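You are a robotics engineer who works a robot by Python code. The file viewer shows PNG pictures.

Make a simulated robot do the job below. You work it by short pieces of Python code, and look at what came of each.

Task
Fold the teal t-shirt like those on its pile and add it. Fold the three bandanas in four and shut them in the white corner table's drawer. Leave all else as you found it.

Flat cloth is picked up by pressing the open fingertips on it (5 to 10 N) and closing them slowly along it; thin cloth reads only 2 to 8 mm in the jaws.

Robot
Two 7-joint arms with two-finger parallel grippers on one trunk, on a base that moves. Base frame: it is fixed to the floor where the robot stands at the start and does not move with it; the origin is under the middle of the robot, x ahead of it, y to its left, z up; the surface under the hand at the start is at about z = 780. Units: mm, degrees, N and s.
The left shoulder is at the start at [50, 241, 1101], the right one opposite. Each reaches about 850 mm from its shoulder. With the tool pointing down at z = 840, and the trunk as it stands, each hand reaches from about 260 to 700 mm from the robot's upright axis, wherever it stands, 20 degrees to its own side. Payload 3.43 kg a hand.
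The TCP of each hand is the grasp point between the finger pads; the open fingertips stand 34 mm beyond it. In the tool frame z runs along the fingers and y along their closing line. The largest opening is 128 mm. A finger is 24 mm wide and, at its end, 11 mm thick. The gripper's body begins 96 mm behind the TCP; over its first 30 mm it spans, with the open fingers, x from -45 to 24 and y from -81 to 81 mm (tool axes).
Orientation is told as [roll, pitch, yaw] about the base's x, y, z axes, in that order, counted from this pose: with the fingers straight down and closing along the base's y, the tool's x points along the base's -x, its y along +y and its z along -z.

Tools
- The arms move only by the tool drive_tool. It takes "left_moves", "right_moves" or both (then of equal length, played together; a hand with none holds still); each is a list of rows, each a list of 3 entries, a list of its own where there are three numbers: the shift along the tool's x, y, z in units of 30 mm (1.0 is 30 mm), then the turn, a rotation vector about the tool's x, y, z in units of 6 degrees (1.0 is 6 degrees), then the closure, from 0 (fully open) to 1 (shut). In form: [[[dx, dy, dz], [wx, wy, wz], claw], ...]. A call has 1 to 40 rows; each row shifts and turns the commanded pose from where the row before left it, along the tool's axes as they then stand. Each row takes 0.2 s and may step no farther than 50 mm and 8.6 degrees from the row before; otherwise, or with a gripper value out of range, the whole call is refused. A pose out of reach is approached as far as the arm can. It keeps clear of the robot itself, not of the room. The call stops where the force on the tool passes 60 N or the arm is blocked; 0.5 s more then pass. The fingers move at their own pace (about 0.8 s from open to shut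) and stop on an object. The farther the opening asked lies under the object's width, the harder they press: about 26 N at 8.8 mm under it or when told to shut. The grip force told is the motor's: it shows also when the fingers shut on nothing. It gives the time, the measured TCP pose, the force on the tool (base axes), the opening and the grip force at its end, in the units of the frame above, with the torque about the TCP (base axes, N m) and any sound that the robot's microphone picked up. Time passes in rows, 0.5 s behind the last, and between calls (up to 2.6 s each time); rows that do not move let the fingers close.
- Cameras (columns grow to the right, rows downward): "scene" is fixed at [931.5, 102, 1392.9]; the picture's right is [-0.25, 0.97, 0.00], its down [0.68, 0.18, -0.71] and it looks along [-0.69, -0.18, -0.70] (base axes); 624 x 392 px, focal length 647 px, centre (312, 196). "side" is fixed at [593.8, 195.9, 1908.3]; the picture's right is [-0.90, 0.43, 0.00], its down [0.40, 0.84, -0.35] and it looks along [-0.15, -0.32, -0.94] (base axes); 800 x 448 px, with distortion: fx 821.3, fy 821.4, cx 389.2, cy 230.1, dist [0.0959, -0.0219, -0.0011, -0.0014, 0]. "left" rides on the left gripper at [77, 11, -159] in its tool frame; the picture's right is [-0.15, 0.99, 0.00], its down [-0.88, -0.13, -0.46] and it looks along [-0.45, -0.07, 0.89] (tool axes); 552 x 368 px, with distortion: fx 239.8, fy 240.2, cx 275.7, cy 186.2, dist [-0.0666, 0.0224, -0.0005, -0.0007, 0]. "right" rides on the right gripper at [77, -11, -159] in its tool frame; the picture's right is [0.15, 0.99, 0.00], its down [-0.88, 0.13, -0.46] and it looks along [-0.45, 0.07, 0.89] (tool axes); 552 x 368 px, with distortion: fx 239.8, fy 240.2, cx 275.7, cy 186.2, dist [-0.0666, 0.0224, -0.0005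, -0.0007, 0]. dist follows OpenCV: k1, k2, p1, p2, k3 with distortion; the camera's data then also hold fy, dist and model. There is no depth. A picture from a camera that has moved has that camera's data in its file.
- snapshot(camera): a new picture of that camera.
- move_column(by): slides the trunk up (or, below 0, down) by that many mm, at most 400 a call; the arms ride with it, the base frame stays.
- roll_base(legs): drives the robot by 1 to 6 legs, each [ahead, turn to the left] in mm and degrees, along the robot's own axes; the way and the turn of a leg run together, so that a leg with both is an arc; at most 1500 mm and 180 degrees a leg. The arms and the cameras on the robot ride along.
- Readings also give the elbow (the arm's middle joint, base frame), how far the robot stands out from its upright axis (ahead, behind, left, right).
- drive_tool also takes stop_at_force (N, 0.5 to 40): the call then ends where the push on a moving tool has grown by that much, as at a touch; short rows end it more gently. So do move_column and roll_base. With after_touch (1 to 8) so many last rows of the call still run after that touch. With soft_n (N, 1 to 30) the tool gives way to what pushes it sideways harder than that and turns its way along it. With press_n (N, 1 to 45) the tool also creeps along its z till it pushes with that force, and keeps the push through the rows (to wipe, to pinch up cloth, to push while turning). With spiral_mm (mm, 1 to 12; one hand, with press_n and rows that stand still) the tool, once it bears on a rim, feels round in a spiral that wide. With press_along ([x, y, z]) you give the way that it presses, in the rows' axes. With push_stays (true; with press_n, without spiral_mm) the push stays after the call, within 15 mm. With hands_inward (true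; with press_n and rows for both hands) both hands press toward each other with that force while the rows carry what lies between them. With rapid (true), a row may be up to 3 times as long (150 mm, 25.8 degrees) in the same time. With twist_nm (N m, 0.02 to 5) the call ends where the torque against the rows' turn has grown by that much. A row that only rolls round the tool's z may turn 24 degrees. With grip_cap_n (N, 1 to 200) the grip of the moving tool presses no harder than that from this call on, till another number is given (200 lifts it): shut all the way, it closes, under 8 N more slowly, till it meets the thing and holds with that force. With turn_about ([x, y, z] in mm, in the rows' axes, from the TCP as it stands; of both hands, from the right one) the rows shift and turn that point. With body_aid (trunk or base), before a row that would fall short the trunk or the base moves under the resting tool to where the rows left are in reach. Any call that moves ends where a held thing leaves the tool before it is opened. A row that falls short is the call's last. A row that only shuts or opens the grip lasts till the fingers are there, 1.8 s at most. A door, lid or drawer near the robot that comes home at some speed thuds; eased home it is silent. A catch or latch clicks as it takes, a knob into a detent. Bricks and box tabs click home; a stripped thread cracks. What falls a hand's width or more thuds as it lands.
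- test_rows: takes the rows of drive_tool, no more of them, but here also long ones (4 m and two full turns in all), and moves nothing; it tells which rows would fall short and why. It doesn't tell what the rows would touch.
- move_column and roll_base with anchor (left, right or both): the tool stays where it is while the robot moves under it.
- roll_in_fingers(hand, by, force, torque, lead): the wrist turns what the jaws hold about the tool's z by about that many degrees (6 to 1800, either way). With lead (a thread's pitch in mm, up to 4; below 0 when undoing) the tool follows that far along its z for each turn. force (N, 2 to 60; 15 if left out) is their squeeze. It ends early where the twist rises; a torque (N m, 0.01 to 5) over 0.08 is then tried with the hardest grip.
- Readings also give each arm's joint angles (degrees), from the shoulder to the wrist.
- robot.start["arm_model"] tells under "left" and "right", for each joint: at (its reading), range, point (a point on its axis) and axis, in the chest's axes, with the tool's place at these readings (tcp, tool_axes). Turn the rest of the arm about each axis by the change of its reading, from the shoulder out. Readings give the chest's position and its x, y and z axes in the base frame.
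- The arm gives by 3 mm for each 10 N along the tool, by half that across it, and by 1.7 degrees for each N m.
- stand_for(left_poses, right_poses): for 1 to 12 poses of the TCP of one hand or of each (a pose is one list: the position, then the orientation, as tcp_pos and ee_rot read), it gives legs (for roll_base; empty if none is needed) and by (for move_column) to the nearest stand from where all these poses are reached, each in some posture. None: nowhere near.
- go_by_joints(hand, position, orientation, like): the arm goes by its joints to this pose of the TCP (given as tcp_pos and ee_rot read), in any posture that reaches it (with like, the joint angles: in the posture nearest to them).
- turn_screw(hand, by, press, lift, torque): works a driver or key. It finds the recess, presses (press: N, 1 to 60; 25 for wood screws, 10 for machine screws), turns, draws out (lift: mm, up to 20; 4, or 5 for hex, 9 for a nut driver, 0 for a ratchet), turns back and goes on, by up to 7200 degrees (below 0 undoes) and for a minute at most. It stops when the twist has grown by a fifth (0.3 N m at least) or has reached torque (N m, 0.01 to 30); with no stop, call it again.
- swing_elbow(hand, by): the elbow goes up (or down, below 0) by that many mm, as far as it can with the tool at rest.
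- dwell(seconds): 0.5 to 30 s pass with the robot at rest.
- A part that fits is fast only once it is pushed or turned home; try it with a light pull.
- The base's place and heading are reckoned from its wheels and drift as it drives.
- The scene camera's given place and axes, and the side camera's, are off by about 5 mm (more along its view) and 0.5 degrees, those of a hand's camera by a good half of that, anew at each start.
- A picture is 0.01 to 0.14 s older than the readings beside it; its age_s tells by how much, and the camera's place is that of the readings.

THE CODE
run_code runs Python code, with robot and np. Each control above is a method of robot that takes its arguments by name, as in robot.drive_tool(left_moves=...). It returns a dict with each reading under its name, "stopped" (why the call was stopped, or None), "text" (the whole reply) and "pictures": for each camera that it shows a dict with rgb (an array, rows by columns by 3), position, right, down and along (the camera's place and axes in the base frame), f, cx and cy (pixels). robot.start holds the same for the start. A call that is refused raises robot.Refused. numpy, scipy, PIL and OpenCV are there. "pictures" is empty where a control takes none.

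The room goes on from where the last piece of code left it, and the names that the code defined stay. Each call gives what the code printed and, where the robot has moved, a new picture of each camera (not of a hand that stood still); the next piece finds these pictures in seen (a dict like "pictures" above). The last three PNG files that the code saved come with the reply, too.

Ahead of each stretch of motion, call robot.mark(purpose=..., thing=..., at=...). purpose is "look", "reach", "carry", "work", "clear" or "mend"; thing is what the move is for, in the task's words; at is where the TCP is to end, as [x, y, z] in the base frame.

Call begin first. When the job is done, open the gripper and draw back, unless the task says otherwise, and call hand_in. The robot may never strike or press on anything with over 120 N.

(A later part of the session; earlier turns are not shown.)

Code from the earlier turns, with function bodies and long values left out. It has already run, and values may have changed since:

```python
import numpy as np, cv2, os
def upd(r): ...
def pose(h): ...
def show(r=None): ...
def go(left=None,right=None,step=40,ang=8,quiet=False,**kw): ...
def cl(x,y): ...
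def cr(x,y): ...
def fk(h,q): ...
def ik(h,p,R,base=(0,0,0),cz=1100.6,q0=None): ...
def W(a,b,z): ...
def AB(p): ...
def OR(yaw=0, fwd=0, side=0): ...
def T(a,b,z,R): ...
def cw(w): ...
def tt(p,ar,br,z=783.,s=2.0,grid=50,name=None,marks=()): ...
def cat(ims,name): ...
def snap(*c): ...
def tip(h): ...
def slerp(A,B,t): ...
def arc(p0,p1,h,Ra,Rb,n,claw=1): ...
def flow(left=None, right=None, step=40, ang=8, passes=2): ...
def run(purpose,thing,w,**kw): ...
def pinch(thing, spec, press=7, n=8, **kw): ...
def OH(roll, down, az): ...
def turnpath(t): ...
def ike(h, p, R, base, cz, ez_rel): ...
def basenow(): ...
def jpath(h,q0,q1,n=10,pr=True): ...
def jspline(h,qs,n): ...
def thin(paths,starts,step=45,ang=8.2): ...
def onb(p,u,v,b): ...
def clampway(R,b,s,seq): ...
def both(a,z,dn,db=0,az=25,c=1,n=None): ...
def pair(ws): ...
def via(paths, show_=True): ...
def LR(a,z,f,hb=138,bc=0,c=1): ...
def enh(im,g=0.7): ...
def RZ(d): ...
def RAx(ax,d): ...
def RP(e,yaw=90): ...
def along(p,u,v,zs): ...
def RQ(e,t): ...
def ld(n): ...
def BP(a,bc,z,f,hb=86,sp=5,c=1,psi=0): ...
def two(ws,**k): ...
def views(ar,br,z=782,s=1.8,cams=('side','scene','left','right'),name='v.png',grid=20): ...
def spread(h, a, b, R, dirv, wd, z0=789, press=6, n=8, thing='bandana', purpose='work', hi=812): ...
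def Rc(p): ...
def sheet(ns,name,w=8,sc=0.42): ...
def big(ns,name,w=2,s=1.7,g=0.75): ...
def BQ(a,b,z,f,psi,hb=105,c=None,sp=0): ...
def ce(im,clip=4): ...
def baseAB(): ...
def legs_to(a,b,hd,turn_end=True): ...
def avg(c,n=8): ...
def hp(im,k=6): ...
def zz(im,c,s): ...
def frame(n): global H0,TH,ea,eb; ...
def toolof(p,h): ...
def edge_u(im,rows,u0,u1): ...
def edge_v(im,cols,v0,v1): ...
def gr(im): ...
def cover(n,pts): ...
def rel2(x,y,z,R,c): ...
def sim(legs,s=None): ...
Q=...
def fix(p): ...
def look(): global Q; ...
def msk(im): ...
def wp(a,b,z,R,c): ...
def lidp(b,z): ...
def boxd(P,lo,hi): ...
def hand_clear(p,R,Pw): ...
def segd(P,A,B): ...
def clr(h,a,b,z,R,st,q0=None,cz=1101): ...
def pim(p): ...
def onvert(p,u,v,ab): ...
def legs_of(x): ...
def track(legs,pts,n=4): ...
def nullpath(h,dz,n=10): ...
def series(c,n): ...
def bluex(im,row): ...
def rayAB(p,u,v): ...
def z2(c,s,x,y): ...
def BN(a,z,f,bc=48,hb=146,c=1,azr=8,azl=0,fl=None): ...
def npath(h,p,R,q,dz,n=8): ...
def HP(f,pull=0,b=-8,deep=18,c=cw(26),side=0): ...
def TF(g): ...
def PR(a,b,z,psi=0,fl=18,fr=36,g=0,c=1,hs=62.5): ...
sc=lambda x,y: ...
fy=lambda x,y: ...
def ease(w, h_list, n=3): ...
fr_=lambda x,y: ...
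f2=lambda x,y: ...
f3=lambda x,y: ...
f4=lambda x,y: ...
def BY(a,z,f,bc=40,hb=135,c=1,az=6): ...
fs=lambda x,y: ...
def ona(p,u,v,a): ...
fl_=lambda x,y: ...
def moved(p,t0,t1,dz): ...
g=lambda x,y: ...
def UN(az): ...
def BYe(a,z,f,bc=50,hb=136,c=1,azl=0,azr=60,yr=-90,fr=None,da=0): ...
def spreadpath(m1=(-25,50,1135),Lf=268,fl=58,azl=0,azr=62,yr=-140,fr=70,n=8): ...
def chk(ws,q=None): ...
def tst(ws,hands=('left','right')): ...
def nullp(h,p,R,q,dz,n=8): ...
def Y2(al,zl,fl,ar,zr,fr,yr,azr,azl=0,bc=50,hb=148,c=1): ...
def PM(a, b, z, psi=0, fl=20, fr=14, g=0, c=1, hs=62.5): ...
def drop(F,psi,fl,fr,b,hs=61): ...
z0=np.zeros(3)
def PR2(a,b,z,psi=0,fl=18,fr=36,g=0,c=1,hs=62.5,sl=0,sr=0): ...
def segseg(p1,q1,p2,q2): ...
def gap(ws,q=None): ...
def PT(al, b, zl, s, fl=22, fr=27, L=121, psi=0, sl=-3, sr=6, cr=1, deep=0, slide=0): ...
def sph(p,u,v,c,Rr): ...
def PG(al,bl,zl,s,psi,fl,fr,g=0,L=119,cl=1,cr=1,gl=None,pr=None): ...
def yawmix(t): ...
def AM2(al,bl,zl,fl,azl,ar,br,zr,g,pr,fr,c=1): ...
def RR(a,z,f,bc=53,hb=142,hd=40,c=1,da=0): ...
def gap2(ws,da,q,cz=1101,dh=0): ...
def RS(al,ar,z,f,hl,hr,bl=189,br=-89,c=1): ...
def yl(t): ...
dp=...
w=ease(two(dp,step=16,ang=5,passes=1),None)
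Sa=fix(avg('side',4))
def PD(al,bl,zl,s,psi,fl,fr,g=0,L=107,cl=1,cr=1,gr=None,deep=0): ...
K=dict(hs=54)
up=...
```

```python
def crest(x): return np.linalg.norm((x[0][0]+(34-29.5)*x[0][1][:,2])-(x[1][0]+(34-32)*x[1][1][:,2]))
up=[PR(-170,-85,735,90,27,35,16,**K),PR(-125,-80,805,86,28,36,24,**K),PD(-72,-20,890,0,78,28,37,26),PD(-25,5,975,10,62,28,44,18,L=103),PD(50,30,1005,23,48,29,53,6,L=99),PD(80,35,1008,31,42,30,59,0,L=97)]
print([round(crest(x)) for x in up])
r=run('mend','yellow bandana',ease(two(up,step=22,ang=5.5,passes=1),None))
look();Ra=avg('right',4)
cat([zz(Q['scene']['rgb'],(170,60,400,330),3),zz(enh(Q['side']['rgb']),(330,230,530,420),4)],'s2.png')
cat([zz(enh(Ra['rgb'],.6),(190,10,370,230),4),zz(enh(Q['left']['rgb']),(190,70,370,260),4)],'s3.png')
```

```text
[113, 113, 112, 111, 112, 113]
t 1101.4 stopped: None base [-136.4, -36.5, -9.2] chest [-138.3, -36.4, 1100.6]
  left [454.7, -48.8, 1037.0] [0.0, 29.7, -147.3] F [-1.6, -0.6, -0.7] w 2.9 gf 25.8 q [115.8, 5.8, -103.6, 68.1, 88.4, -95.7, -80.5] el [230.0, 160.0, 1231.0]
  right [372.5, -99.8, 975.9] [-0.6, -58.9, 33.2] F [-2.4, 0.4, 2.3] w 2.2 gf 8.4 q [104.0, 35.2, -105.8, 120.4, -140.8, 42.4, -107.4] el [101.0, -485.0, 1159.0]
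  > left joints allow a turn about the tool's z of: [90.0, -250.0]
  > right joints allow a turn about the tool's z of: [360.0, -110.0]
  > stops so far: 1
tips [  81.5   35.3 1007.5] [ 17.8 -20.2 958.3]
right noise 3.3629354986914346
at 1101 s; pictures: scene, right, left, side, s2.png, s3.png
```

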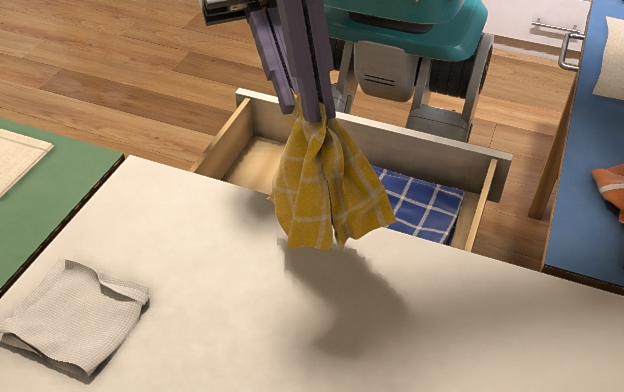

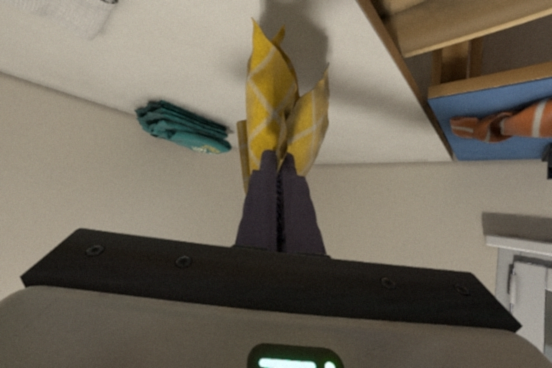

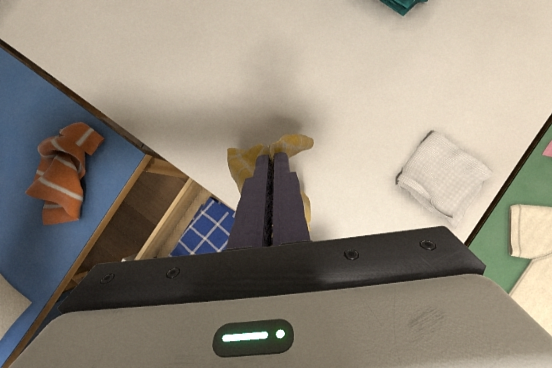

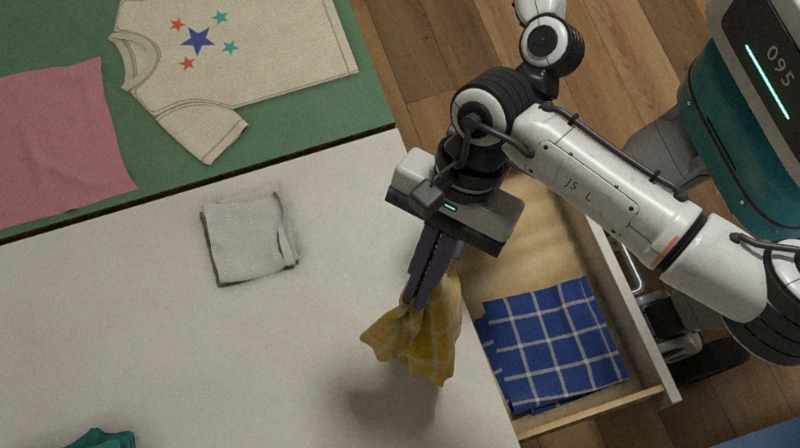

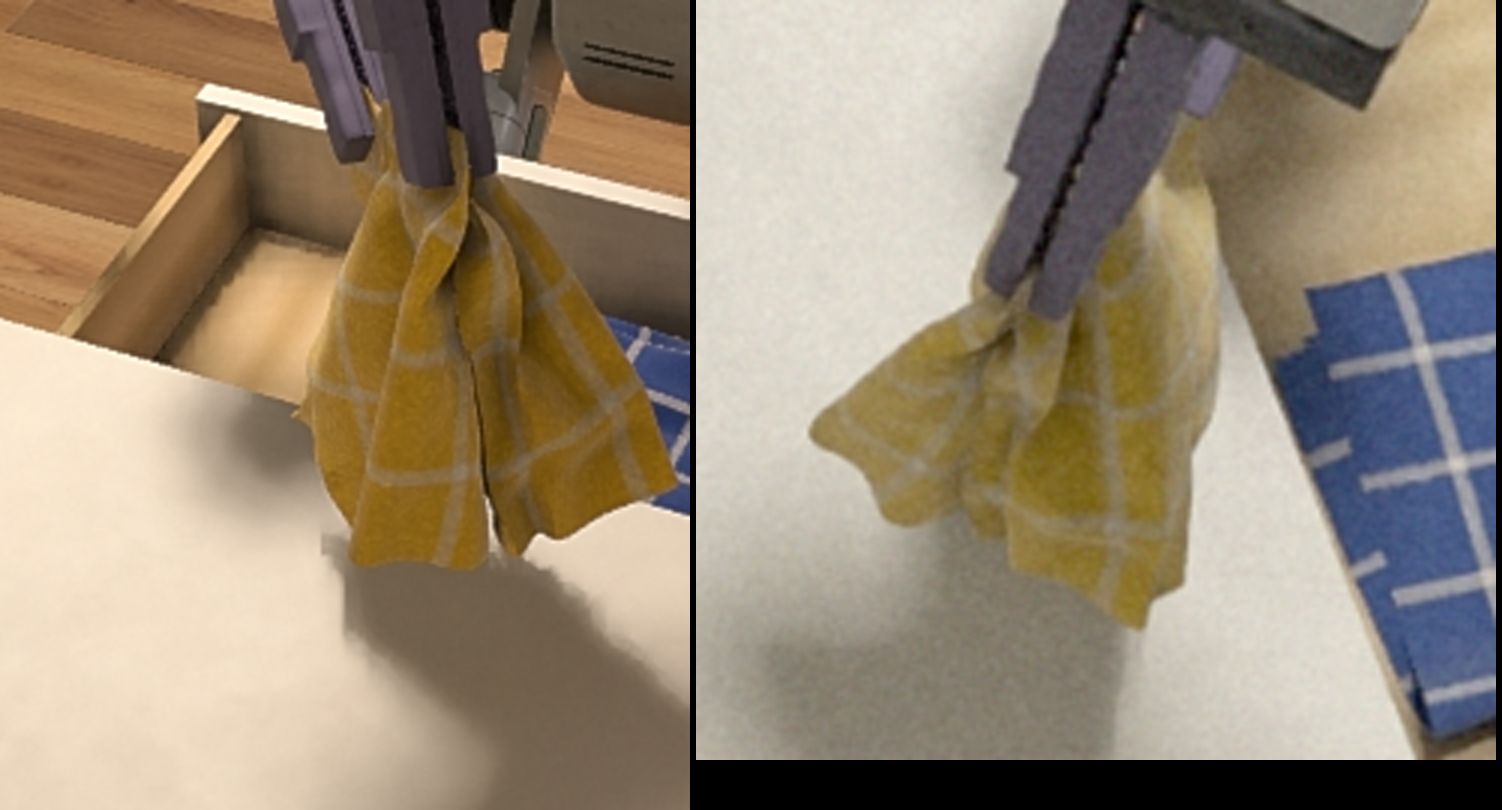

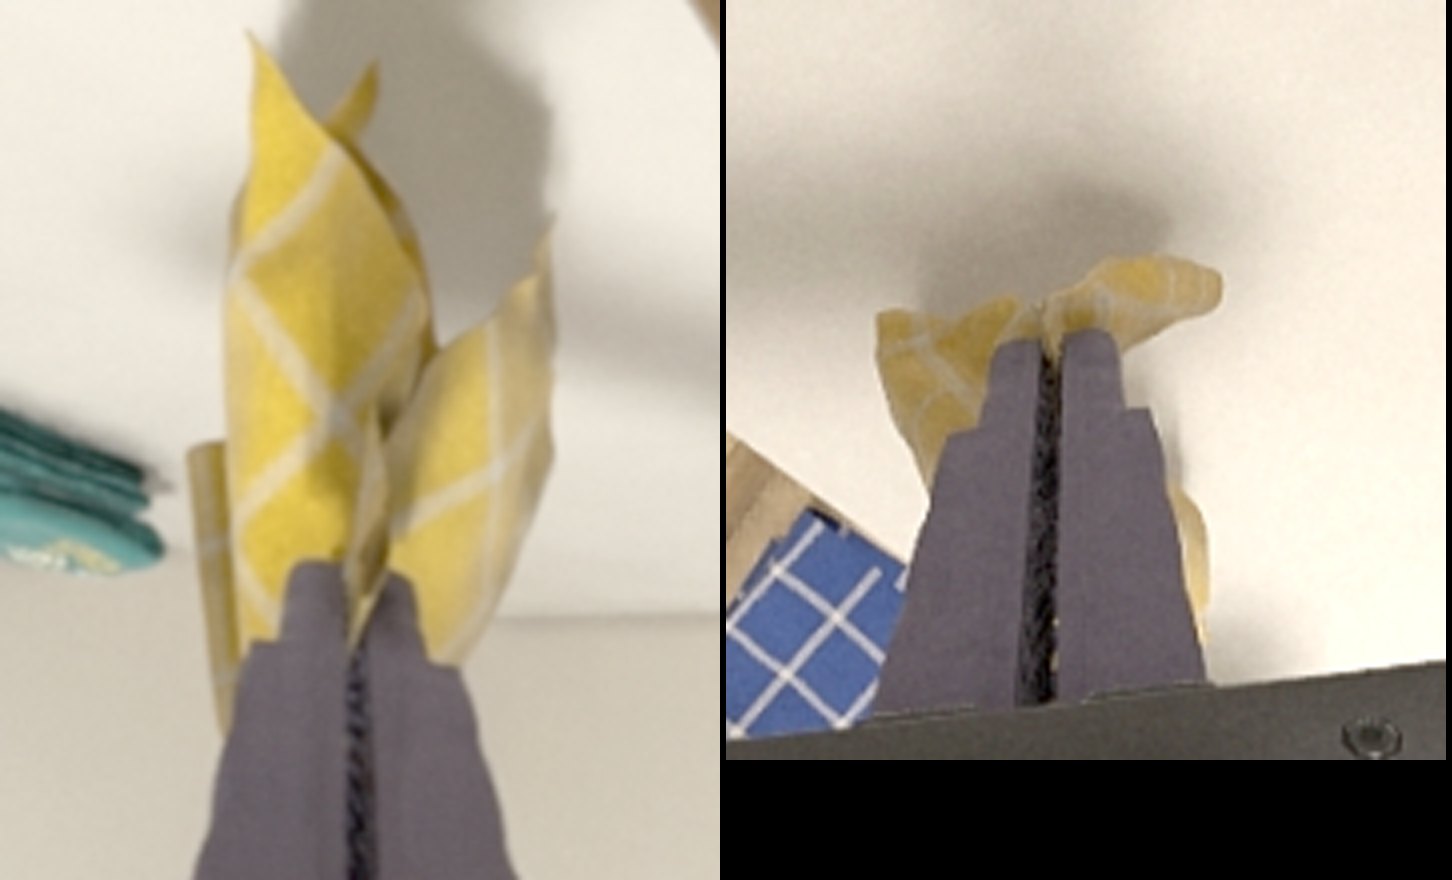

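```python
K=dict(hs=53.5)
def PRg(a,b,z,psi,fl,fr,g): return PR(a,b,z,psi,fl,fr,g,**K)
ly=[PD(135,70,1000,12,54,31,47,12,L=103),PRg(150,30,965,62,33,41,26),PRg(156,28,934,64,33,41,30),PRg(116,28,906,66,33,41,28),PRg(58,34,866,68,31,39,24),PRg(20,42,824,70,29,37,18),PRg(8,45,803,70,27,35,16)]
gap(ly);tx=tst(ly);print(tx)
if 'every row' in tx:
    r=run('mend','yellow bandana',ease(two(ly,step=18,ang=5,passes=1),None))
    look();views((-20,240),(-130,190),785,2.2,('side','scene'),'s4.png')
```

```text
[ 135.   70. 1000.] forearm gap 170 wrist gap 170
[175.  77. 965.] forearm gap 135 wrist gap 135
[179.  76. 934.] forearm gap 134 wrist gap 134
[138.  77. 906.] forearm gap 135 wrist gap 135
[ 78.  84. 866.] forearm gap 137 wrist gap 137
[ 38.  92. 824.] forearm gap 138 wrist gap 138
[ 26.  95. 803.] forearm gap 139 wrist gap 139
every row is in reach
t 1107.8 stopped: None base [-136.4, -36.5, -9.2] chest [-138.3, -36.6, 1100.6]
  left [408.7, 16.5, 830.4] [17.5, 31.4, -111.2] F [-1.6, -0.6, 0.2] w 2.9 gf 26.6 q [100.3, 14.2, -117.1, 94.4, 69.6, -86.7, -23.7] el [257.0, 203.0, 1146.0]
  right [354.6, -80.4, 827.4] [-19.3, -39.2, 72.2] F [-0.1, -0.6, 0.5] w 2.2 gf 8.4 q [98.6, 24.7, -119.1, 108.4, -131.1, 30.8, -143.2] el [138.0, -441.0, 1134.0]
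  > left joints allow a turn about the tool's z of: [150.0, -220.0]
  > right joints allow a turn about the tool's z of: [160.0, -80.0]
  > stops so far: 1
tips [ 26.5  95.4 802.7] [-10.6  -5.  802.5]
at 1108 s; pictures: scene, right, left, side, s4.png
```

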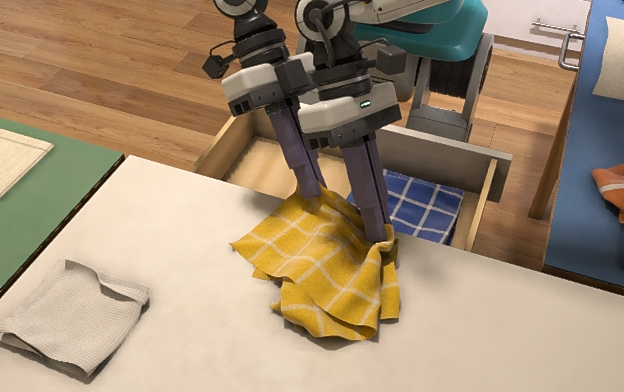

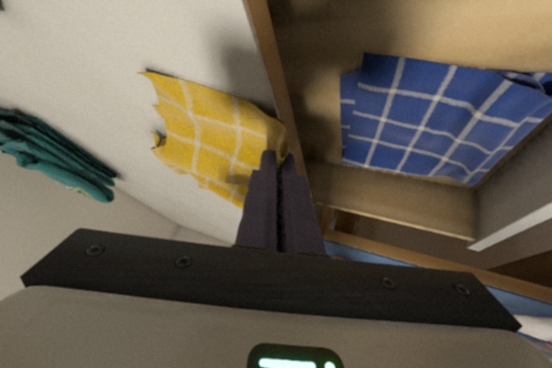

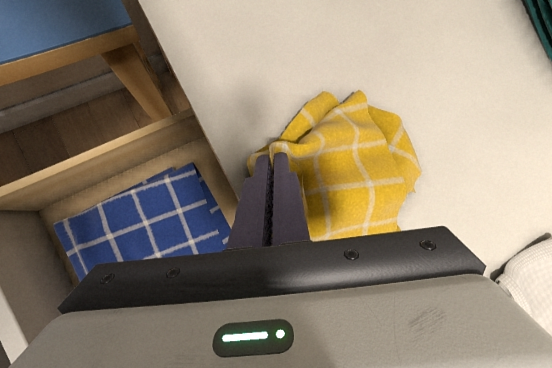

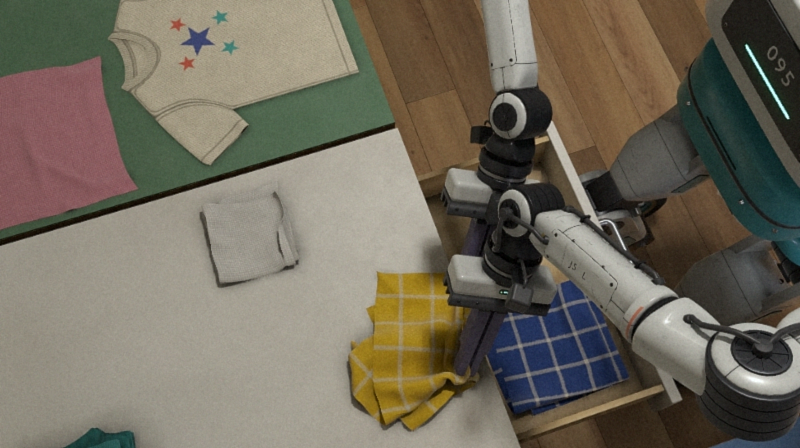

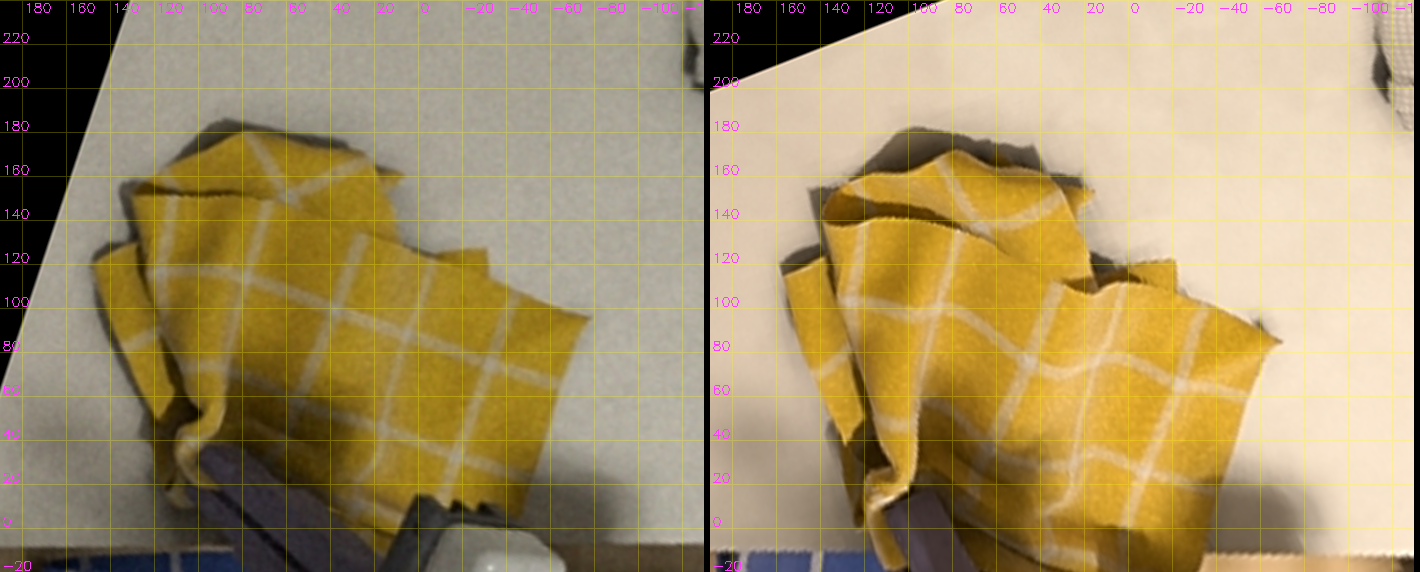

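```python
p,R=pose('left');o=cw(16);Rp=RZ(-10)@OR(0,22)
def ym(t): return TF(16*(1-t))@RZ(70-80*t)@OR(-180*(1-t),27-5*t)
w={'left':[(p,R,o)]*3+[(p-20*R[:,2],R,o),(p-45*R[:,2],R,cw(20))]}
r=run('clear','yellow bandana',w,quiet=True)
def ym2(t): return slerp(R,Rp,t)
ws=[(wp(50,105,860,ym2(.3),cw(24)),None),(wp(110,95,855,ym2(.7),cw(28)),None),(wp(160,68,822,Rp,cw(28)),None)]
chk(ws)
r=run('mend','yellow bandana',flow(left=[x[0] for x in ws],step=30,ang=8,passes=1))
look();views((100,220),(-20,150),786,3.4,('scene','left','side'),'s1.png',10)
```

```text
tips [  8.8  75.9 840. ] [-10.6  -5.1 802.6]
 l [ 50. 105. 860.] e0 [ 104   21 -108   89   79  -87  -10] |
 l [110.  95. 855.] e0 [  98   23 -102   74   83  -77   13] |
 l [160.  68. 822.] e0 [ 91  21 -99  64  82 -65  36] |
t 1113.2 stopped: None base [-136.4, -36.5, -9.2] chest [-138.3, -36.7, 1100.7]
  left [540.2, -15.7, 853.7] [0.0, -22.1, -19.0] F [0.0, -0.4, 0.6] w 26.9 gf 0.0 q [90.8, 20.9, -97.4, 64.1, 80.8, -65.8, 36.5] el [257.0, 237.0, 1103.0]
  right [354.6, -80.7, 827.5] [-19.3, -39.2, 72.2] F [0.1, -0.5, 0.3] w 2.2 gf 8.4 q [98.6, 24.7, -119.1, 108.4, -131.1, 30.8, -143.2] el [138.0, -441.0, 1134.0]
  > left joints allow a turn about the tool's z of: [210.0, -140.0]
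  > stops so far: 1
tips [160.6  68.3 822.2] [-10.6  -5.3 802.6]
at 1113 s; pictures: scene, left, side, s1.png
```

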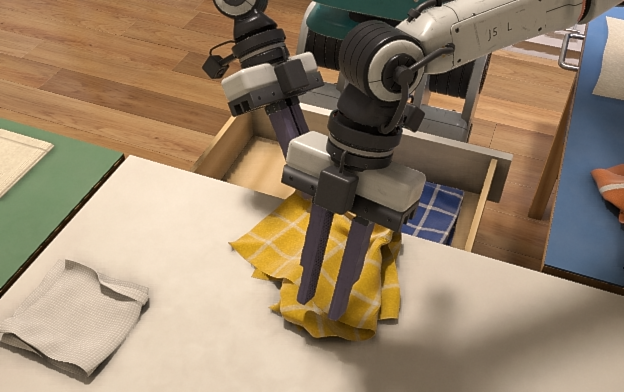

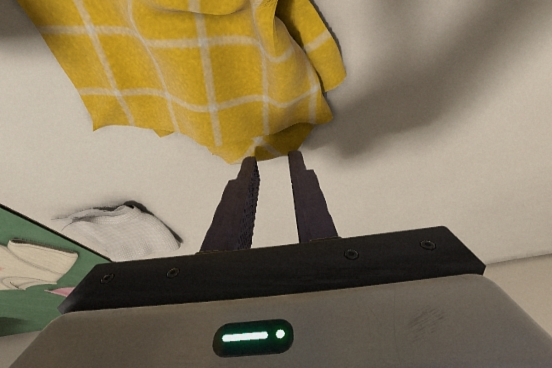

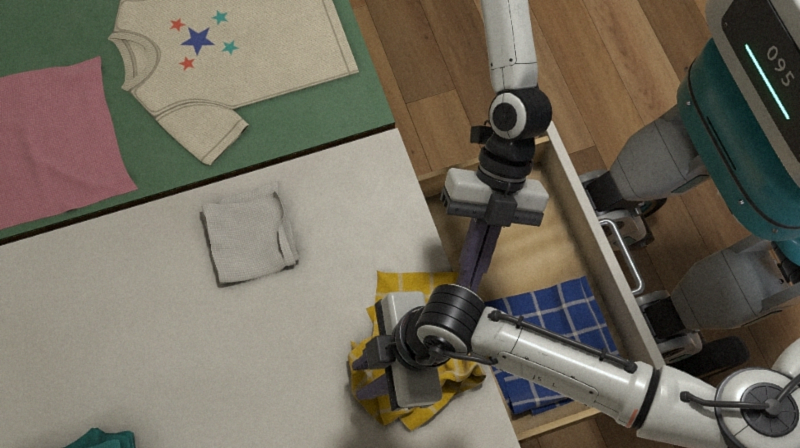

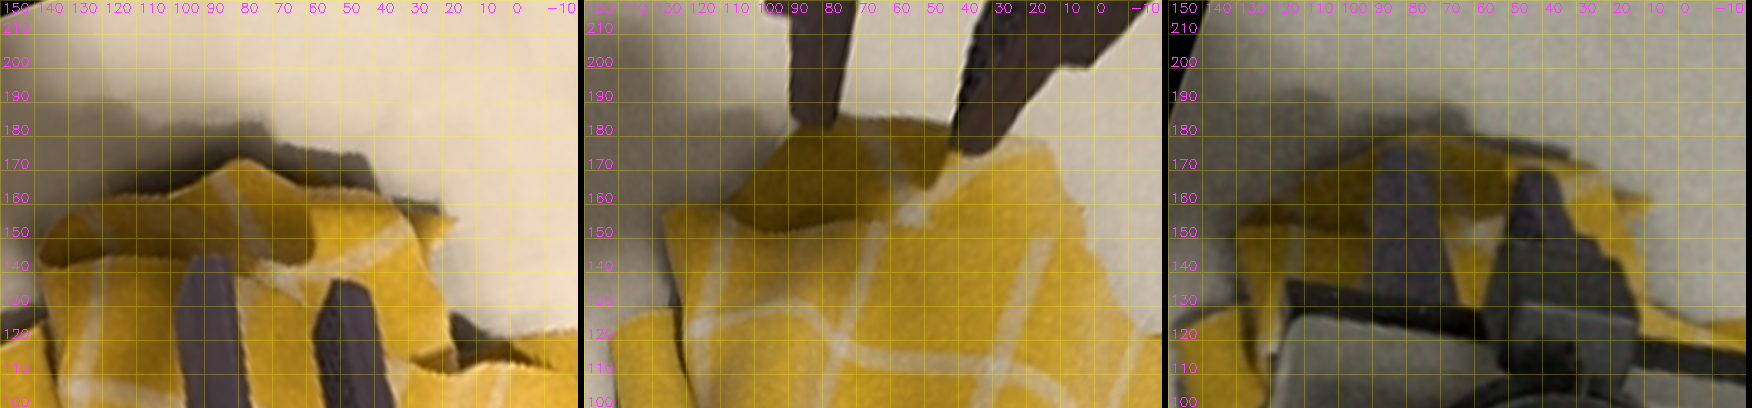

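```python
r=pinch('yellow bandana',{'left':(171,66,800,Rp,z0)},press=6,n=8)
look();cat([zz(enh(Q['left']['rgb']),(170,60,370,230),4),zz(Q['scene']['rgb'],(230,230,410,370),5)],'s2.png')
```

```text
t 1120.3 stopped: None base [-136.4, -36.5, -9.2] chest [-139.0, -36.5, 1100.7]
  left [557.1, -22.2, 817.1] [-0.3, -22.4, -19.3] F [-1.4, -2.0, 7.5] w 0.0 gf 20.0 q [86.1, 16.8, -96.6, 55.1, 79.8, -62.1, 32.1] el [259.0, 215.0, 1078.0]
  right [354.2, -80.6, 828.0] [-19.4, -39.3, 72.3] F [-0.1, -0.5, 0.4] w 2.2 gf 7.8 q [98.6, 24.7, -119.1, 108.4, -131.1, 30.7, -143.2] el [138.0, -441.0, 1134.0]
  > left joints allow a turn about the tool's z of: [200.0, -140.0]
  > stops so far: 1
tips [178.4  64.4 785.7] [-11.   -5.2 803.2]
at 1120 s; pictures: scene, left, side, s2.png
```

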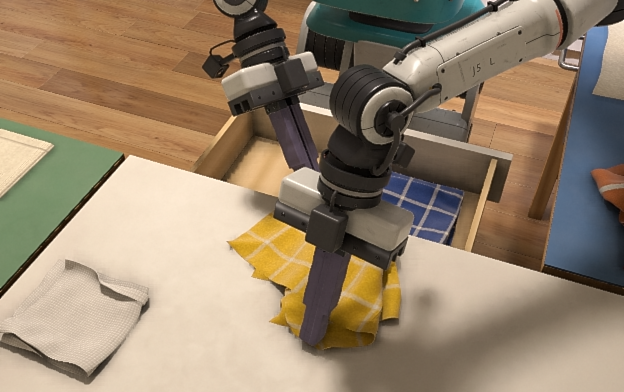

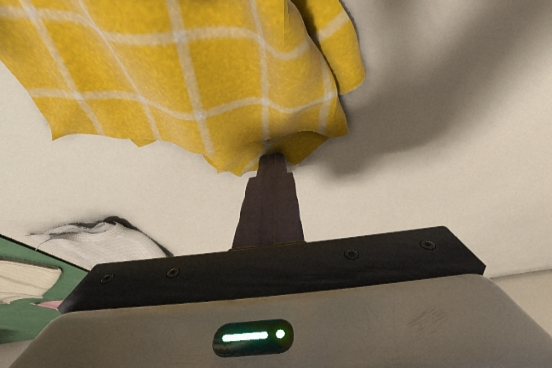

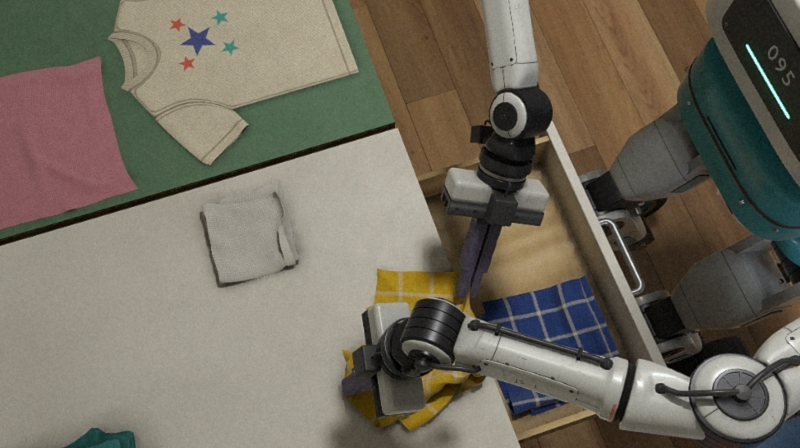

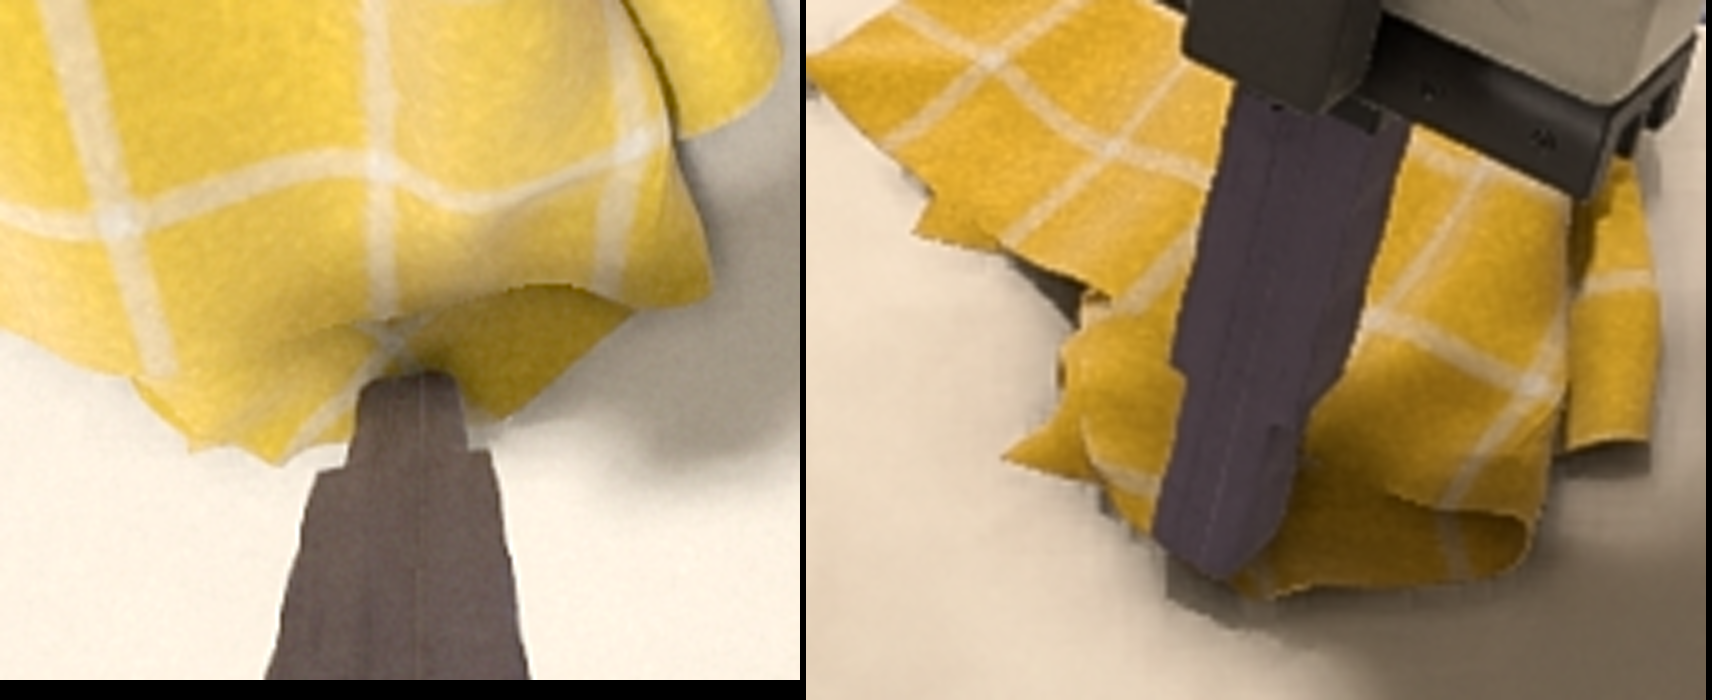

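```python
Rp=RZ(2)@OR(0,22)
w={'left':[wp(175,66,803,RZ(-5)@OR(0,22),1),wp(170,68,808,Rp,cw(30)),wp(168,68,808,Rp,cw(50)),wp(168,68,806,Rp,cw(50))]}
r=run('mend','yellow bandana',w,quiet=True)
look();views((100,220),(-20,150),786,3.4,('scene','left'),'s3.png',10)
r=pinch('yellow bandana',{'left':(169,68,795,Rp,z0)},press=9,n=12)
look();cat([zz(enh(Q['left']['rgb']),(170,60,370,230),4),zz(Q['scene']['rgb'],(230,230,410,370),5)],'s4.png')
```

```text
tips [167.8  68.8 801.5] [-10.5  -5.1 802.8]
t 1131.4 stopped: None base [-136.4, -36.5, -9.2] chest [-139.2, -36.6, 1100.7]
  left [554.2, -22.2, 817.2] [-0.5, -22.5, -7.1] F [-1.0, -2.3, 10.5] w 4.2 gf 3.9 q [86.1, 15.0, -96.5, 55.6, 75.0, -65.3, 47.4] el [259.0, 205.0, 1078.0]
  right [354.1, -80.6, 828.1] [-19.4, -39.3, 72.3] F [-0.3, 0.0, 0.0] w 2.2 gf 7.8 q [98.6, 24.7, -119.1, 108.4, -131.1, 30.7, -143.2] el [138.0, -441.0, 1134.0]
  > left joints allow a turn about the tool's z of: [220.0, -130.0]
  > stops so far: 1
tips [175.9  66.5 785.8] [-11.1  -5.2 803.3]
at 1131 s; pictures: scene, left, side, s3.png, s4.png
```

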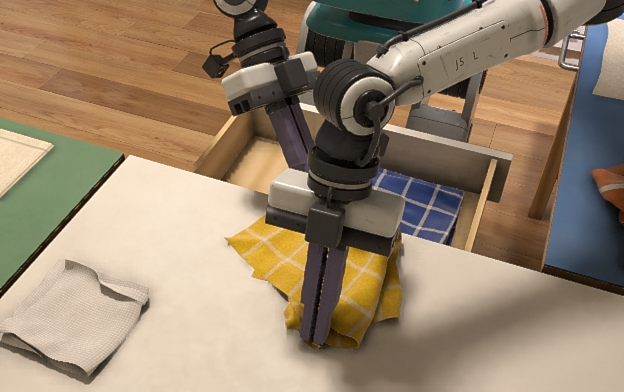

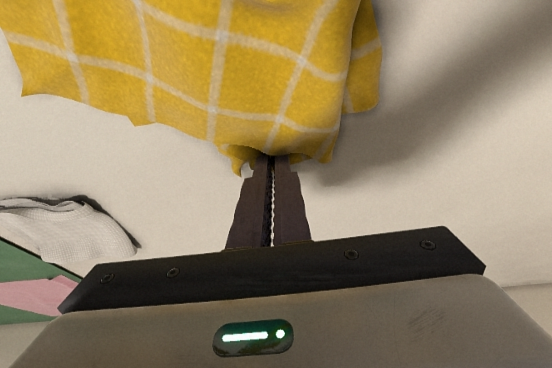

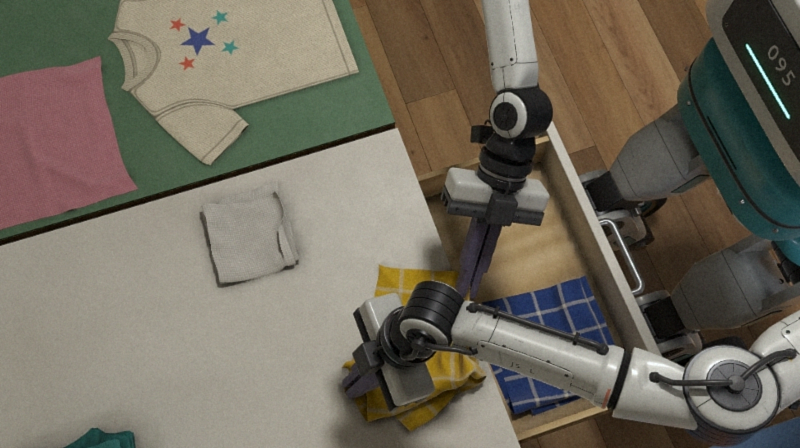

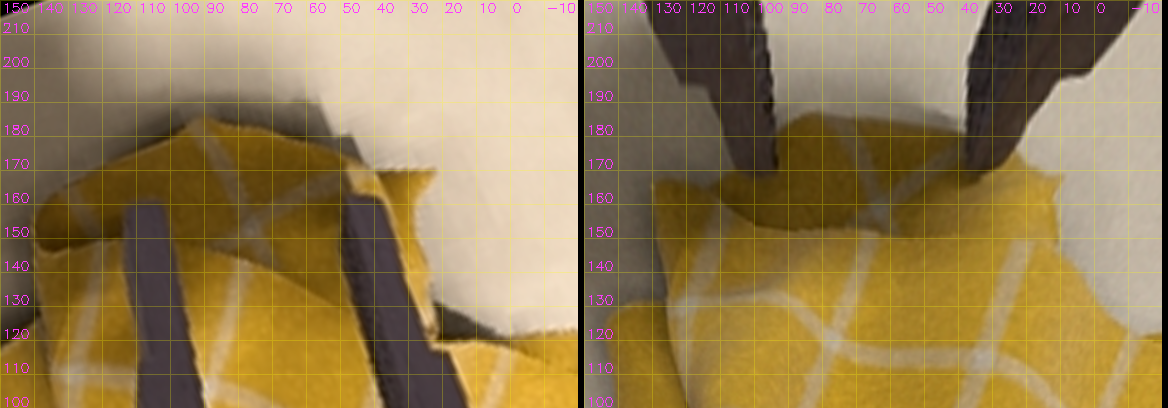

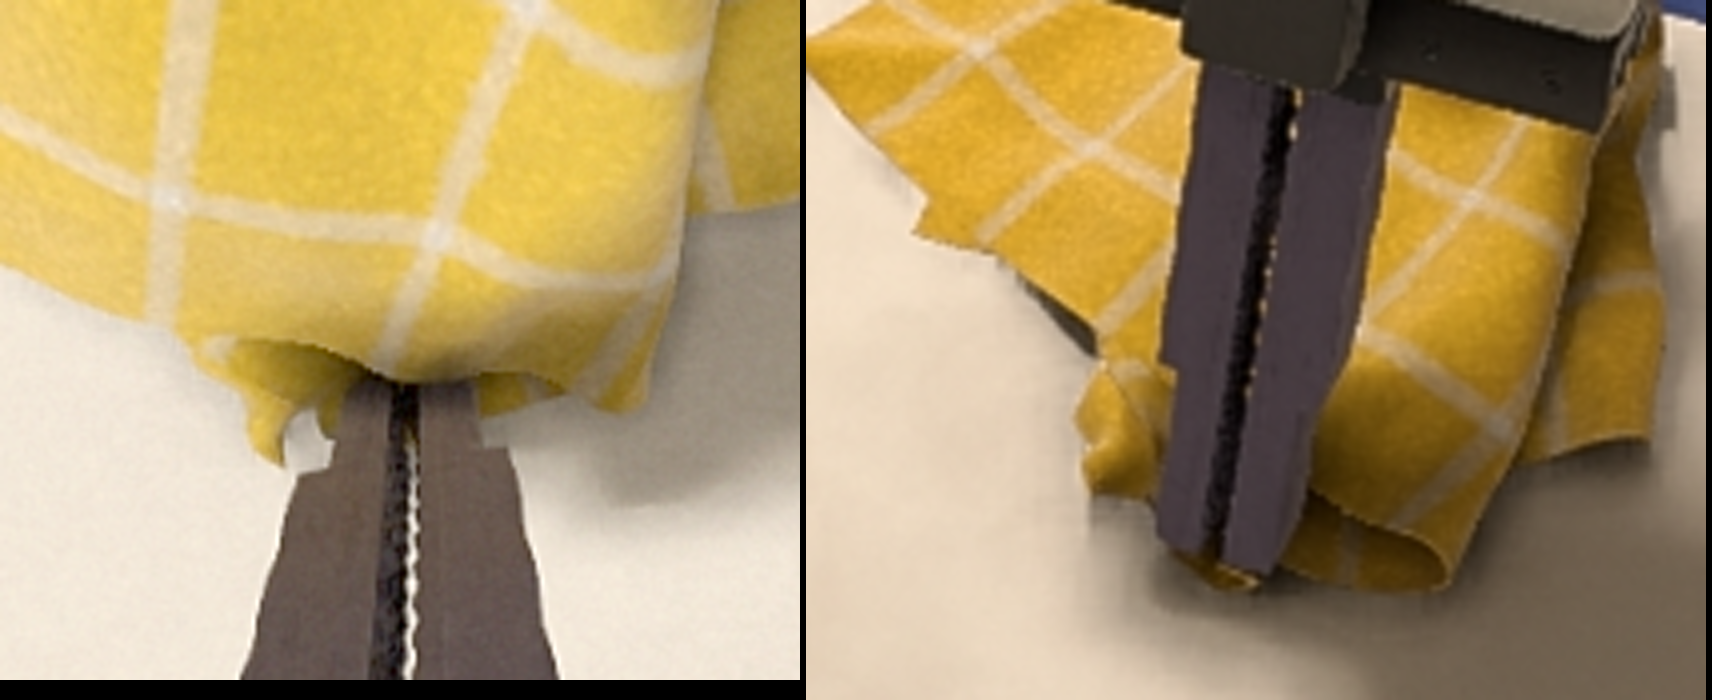

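```python
robot.mark(purpose='mend',thing='yellow bandana',at=[float(v) for v in pose('left')[0]])
z_=[[0,0,0],[0,0,0],1]
r=upd(robot.drive_tool(left_moves=[z_]*2,right_moves=[z_]*2,grip_cap_n=30));show(r)
```

```text
t 1131.9 stopped: None base [-136.4, -36.5, -9.2] chest [-139.3, -36.6, 1100.7]
  left [554.2, -22.2, 817.2] [-0.5, -22.5, -7.1] F [-0.7, -2.3, 10.2] w 4.2 gf 4.7 q [86.1, 15.1, -96.5, 55.6, 75.0, -65.3, 47.4] el [259.0, 205.0, 1078.0]
  right [354.0, -80.6, 828.1] [-19.4, -39.3, 72.3] F [-0.4, 0.0, -0.1] w 2.2 gf 8.1 q [98.6, 24.7, -119.1, 108.4, -131.1, 30.7, -143.2] el [138.0, -441.0, 1134.0]
  > left joints allow a turn about the tool's z of: [220.0, -130.0]
  > right joints allow a turn about the tool's z of: [360.0, -80.0]
  > stops so far: 1
at 1132 s; pictures: scene, side
```

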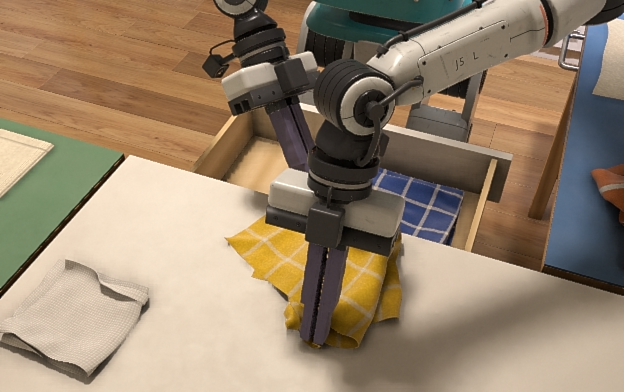

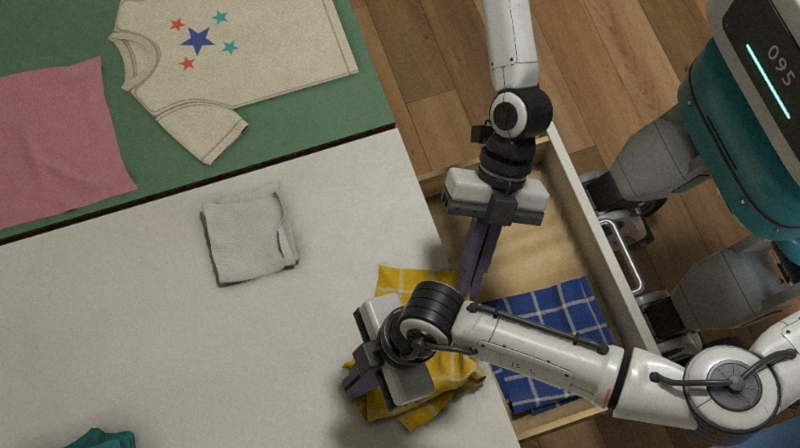

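```python
h0=[AM2(172,72,835,26,2,-5,-20,825,18,66,32),AM2(140,115,930,42,0,10,-70,870,22,60,22),AM2(85,150,1040,56,0,15,-95,930,26,56,14)]
r=run('mend','yellow bandana',ease(two(h0,step=20,ang=5,passes=1),None),grip_cap_n=200)
print(np.linalg.norm(tip('left')-tip('right')))
```

```text
t 1136.0 stopped: None base [-136.4, -36.5, -9.2] chest [-138.3, -36.5, 1101.0]
  left [465.8, 77.1, 1054.1] [0.7, -55.6, -10.1] F [-1.1, -1.8, 0.3] w 1.9 gf 26.1 q [107.6, 52.5, -93.6, 118.6, 52.3, -73.0, 72.2] el [180.0, 393.0, 1162.0]
  right [363.4, -160.2, 957.4] [-24.5, -26.8, 55.5] F [-1.7, 1.2, -1.2] w 2.2 gf 7.8 q [120.2, 26.3, -114.6, 112.6, -104.2, 56.1, -145.5] el [101.0, -442.0, 1238.0]
  > left joints allow a turn about the tool's z of: [260.0, -180.0]
  > right joints allow a turn about the tool's z of: [360.0, -30.0]
  > stops so far: 1
tips [  87.6  150.1 1034.9] [ 15.5 -94.1 929.8]
275.39474189002834
at 1136 s; pictures: scene, right, left, side
```

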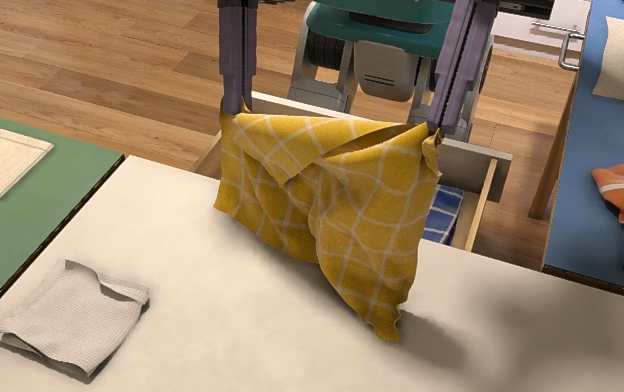

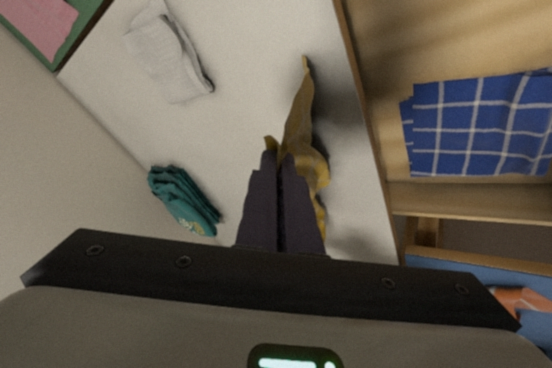

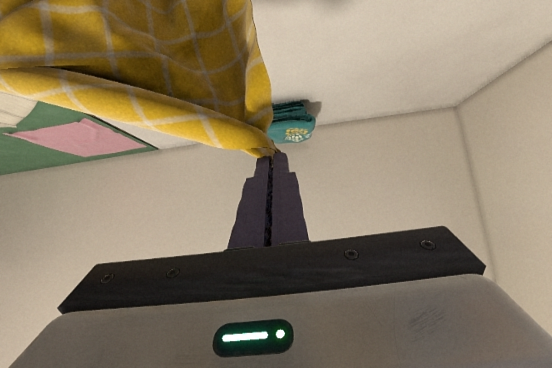

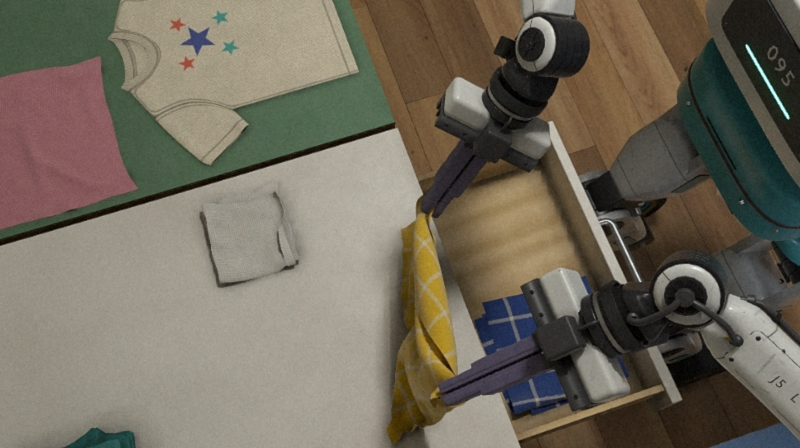

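```python
look()
cat([zz(Q['scene']['rgb'],(195,80,465,355),3.4),zz(enh(Q['side']['rgb']),(370,180,490,448),3.4)],'s1.png')
```

```text
at 1137 s; pictures: s1.png
```

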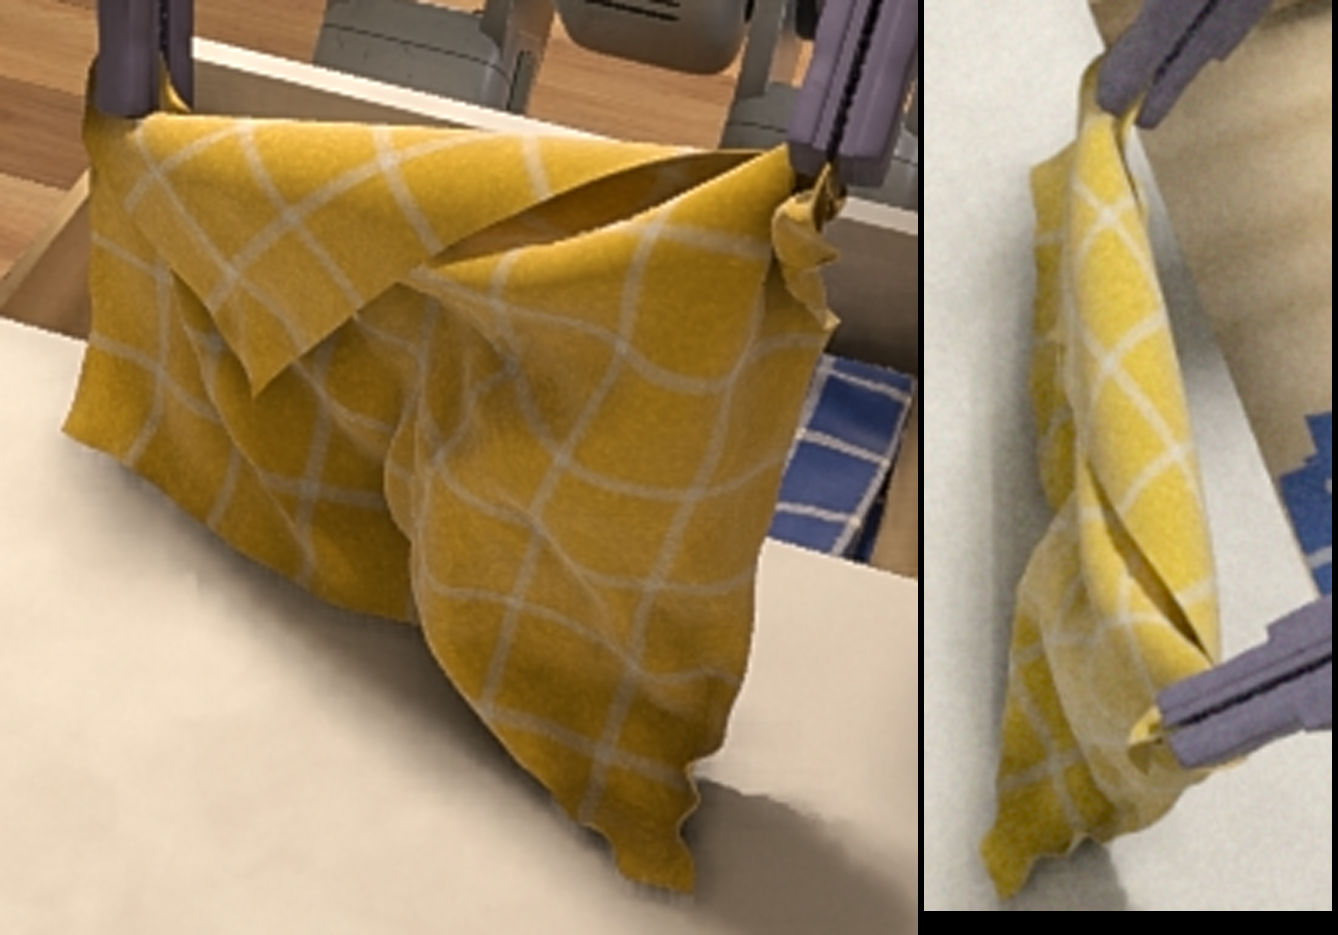

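```python
h1=[AM2(45,160,1095,58,0,0,-75,965,27,56,14),AM2(-15,172,1125,56,0,-32,-56,972,28,56,14),AM2(-48,178,1110,54,0,-54,-45,950,28,56,14),AM2(-48,178,1075,52,0,-54,-45,915,28,56,14)]
h2=[AM2(18,180,1045,54,0,8,-48,893,28,54,14),AM2(128,182,992,58,0,88,-50,858,30,50,14),AM2(238,186,935,62,0,160,-52,825,32,45,14),AM2(298,190,890,64,0,192,-52,808,32,42,14)]
for x in h1+h2: print(np.linalg.norm((x[0][0]+34*x[0][1][:,2])-(x[1][0]+34*x[1][1][:,2])).round(),end=' ')
tx=tst(h1+h2);print(tx)
if 'every row' in tx:
    r=run('mend','yellow bandana',ease(two(h1+h2,step=26,ang=6,passes=1),None))
    look();views((-30,330),(-140,280),783,1.8,('side','scene'),'s2.png')
```

```text
272.0 275.0 275.0 275.0 274.0 271.0 274.0 277.0 every row is in reach
t 1143.2 stopped: None base [-136.4, -36.5, -9.2] chest [-138.3, -36.5, 1100.1]
  left [676.3, 83.7, 904.4] [0.4, -63.9, -9.7] F [-1.6, -0.8, -1.2] w 1.9 gf 25.8 q [84.3, 33.5, -97.9, 67.0, 28.7, -34.7, 72.4] el [239.0, 303.0, 1071.1]
  right [540.2, -145.0, 833.1] [-25.6, -35.8, 43.9] F [-2.2, 1.2, 0.1] w 2.2 gf 8.1 q [96.3, 5.5, -120.6, 67.0, -116.0, 40.0, -140.4] el [176.0, -345.0, 1124.0]
  > left joints allow a turn about the tool's z of: [290.0, -190.0]
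  > right joints allow a turn about the tool's z of: [350.0, -40.0]
  > stops so far: 1
tips [296.8 190.6 889.4] [191.4 -51.6 808.2]
at 1143 s; pictures: scene, right, left, side, s2.png
```

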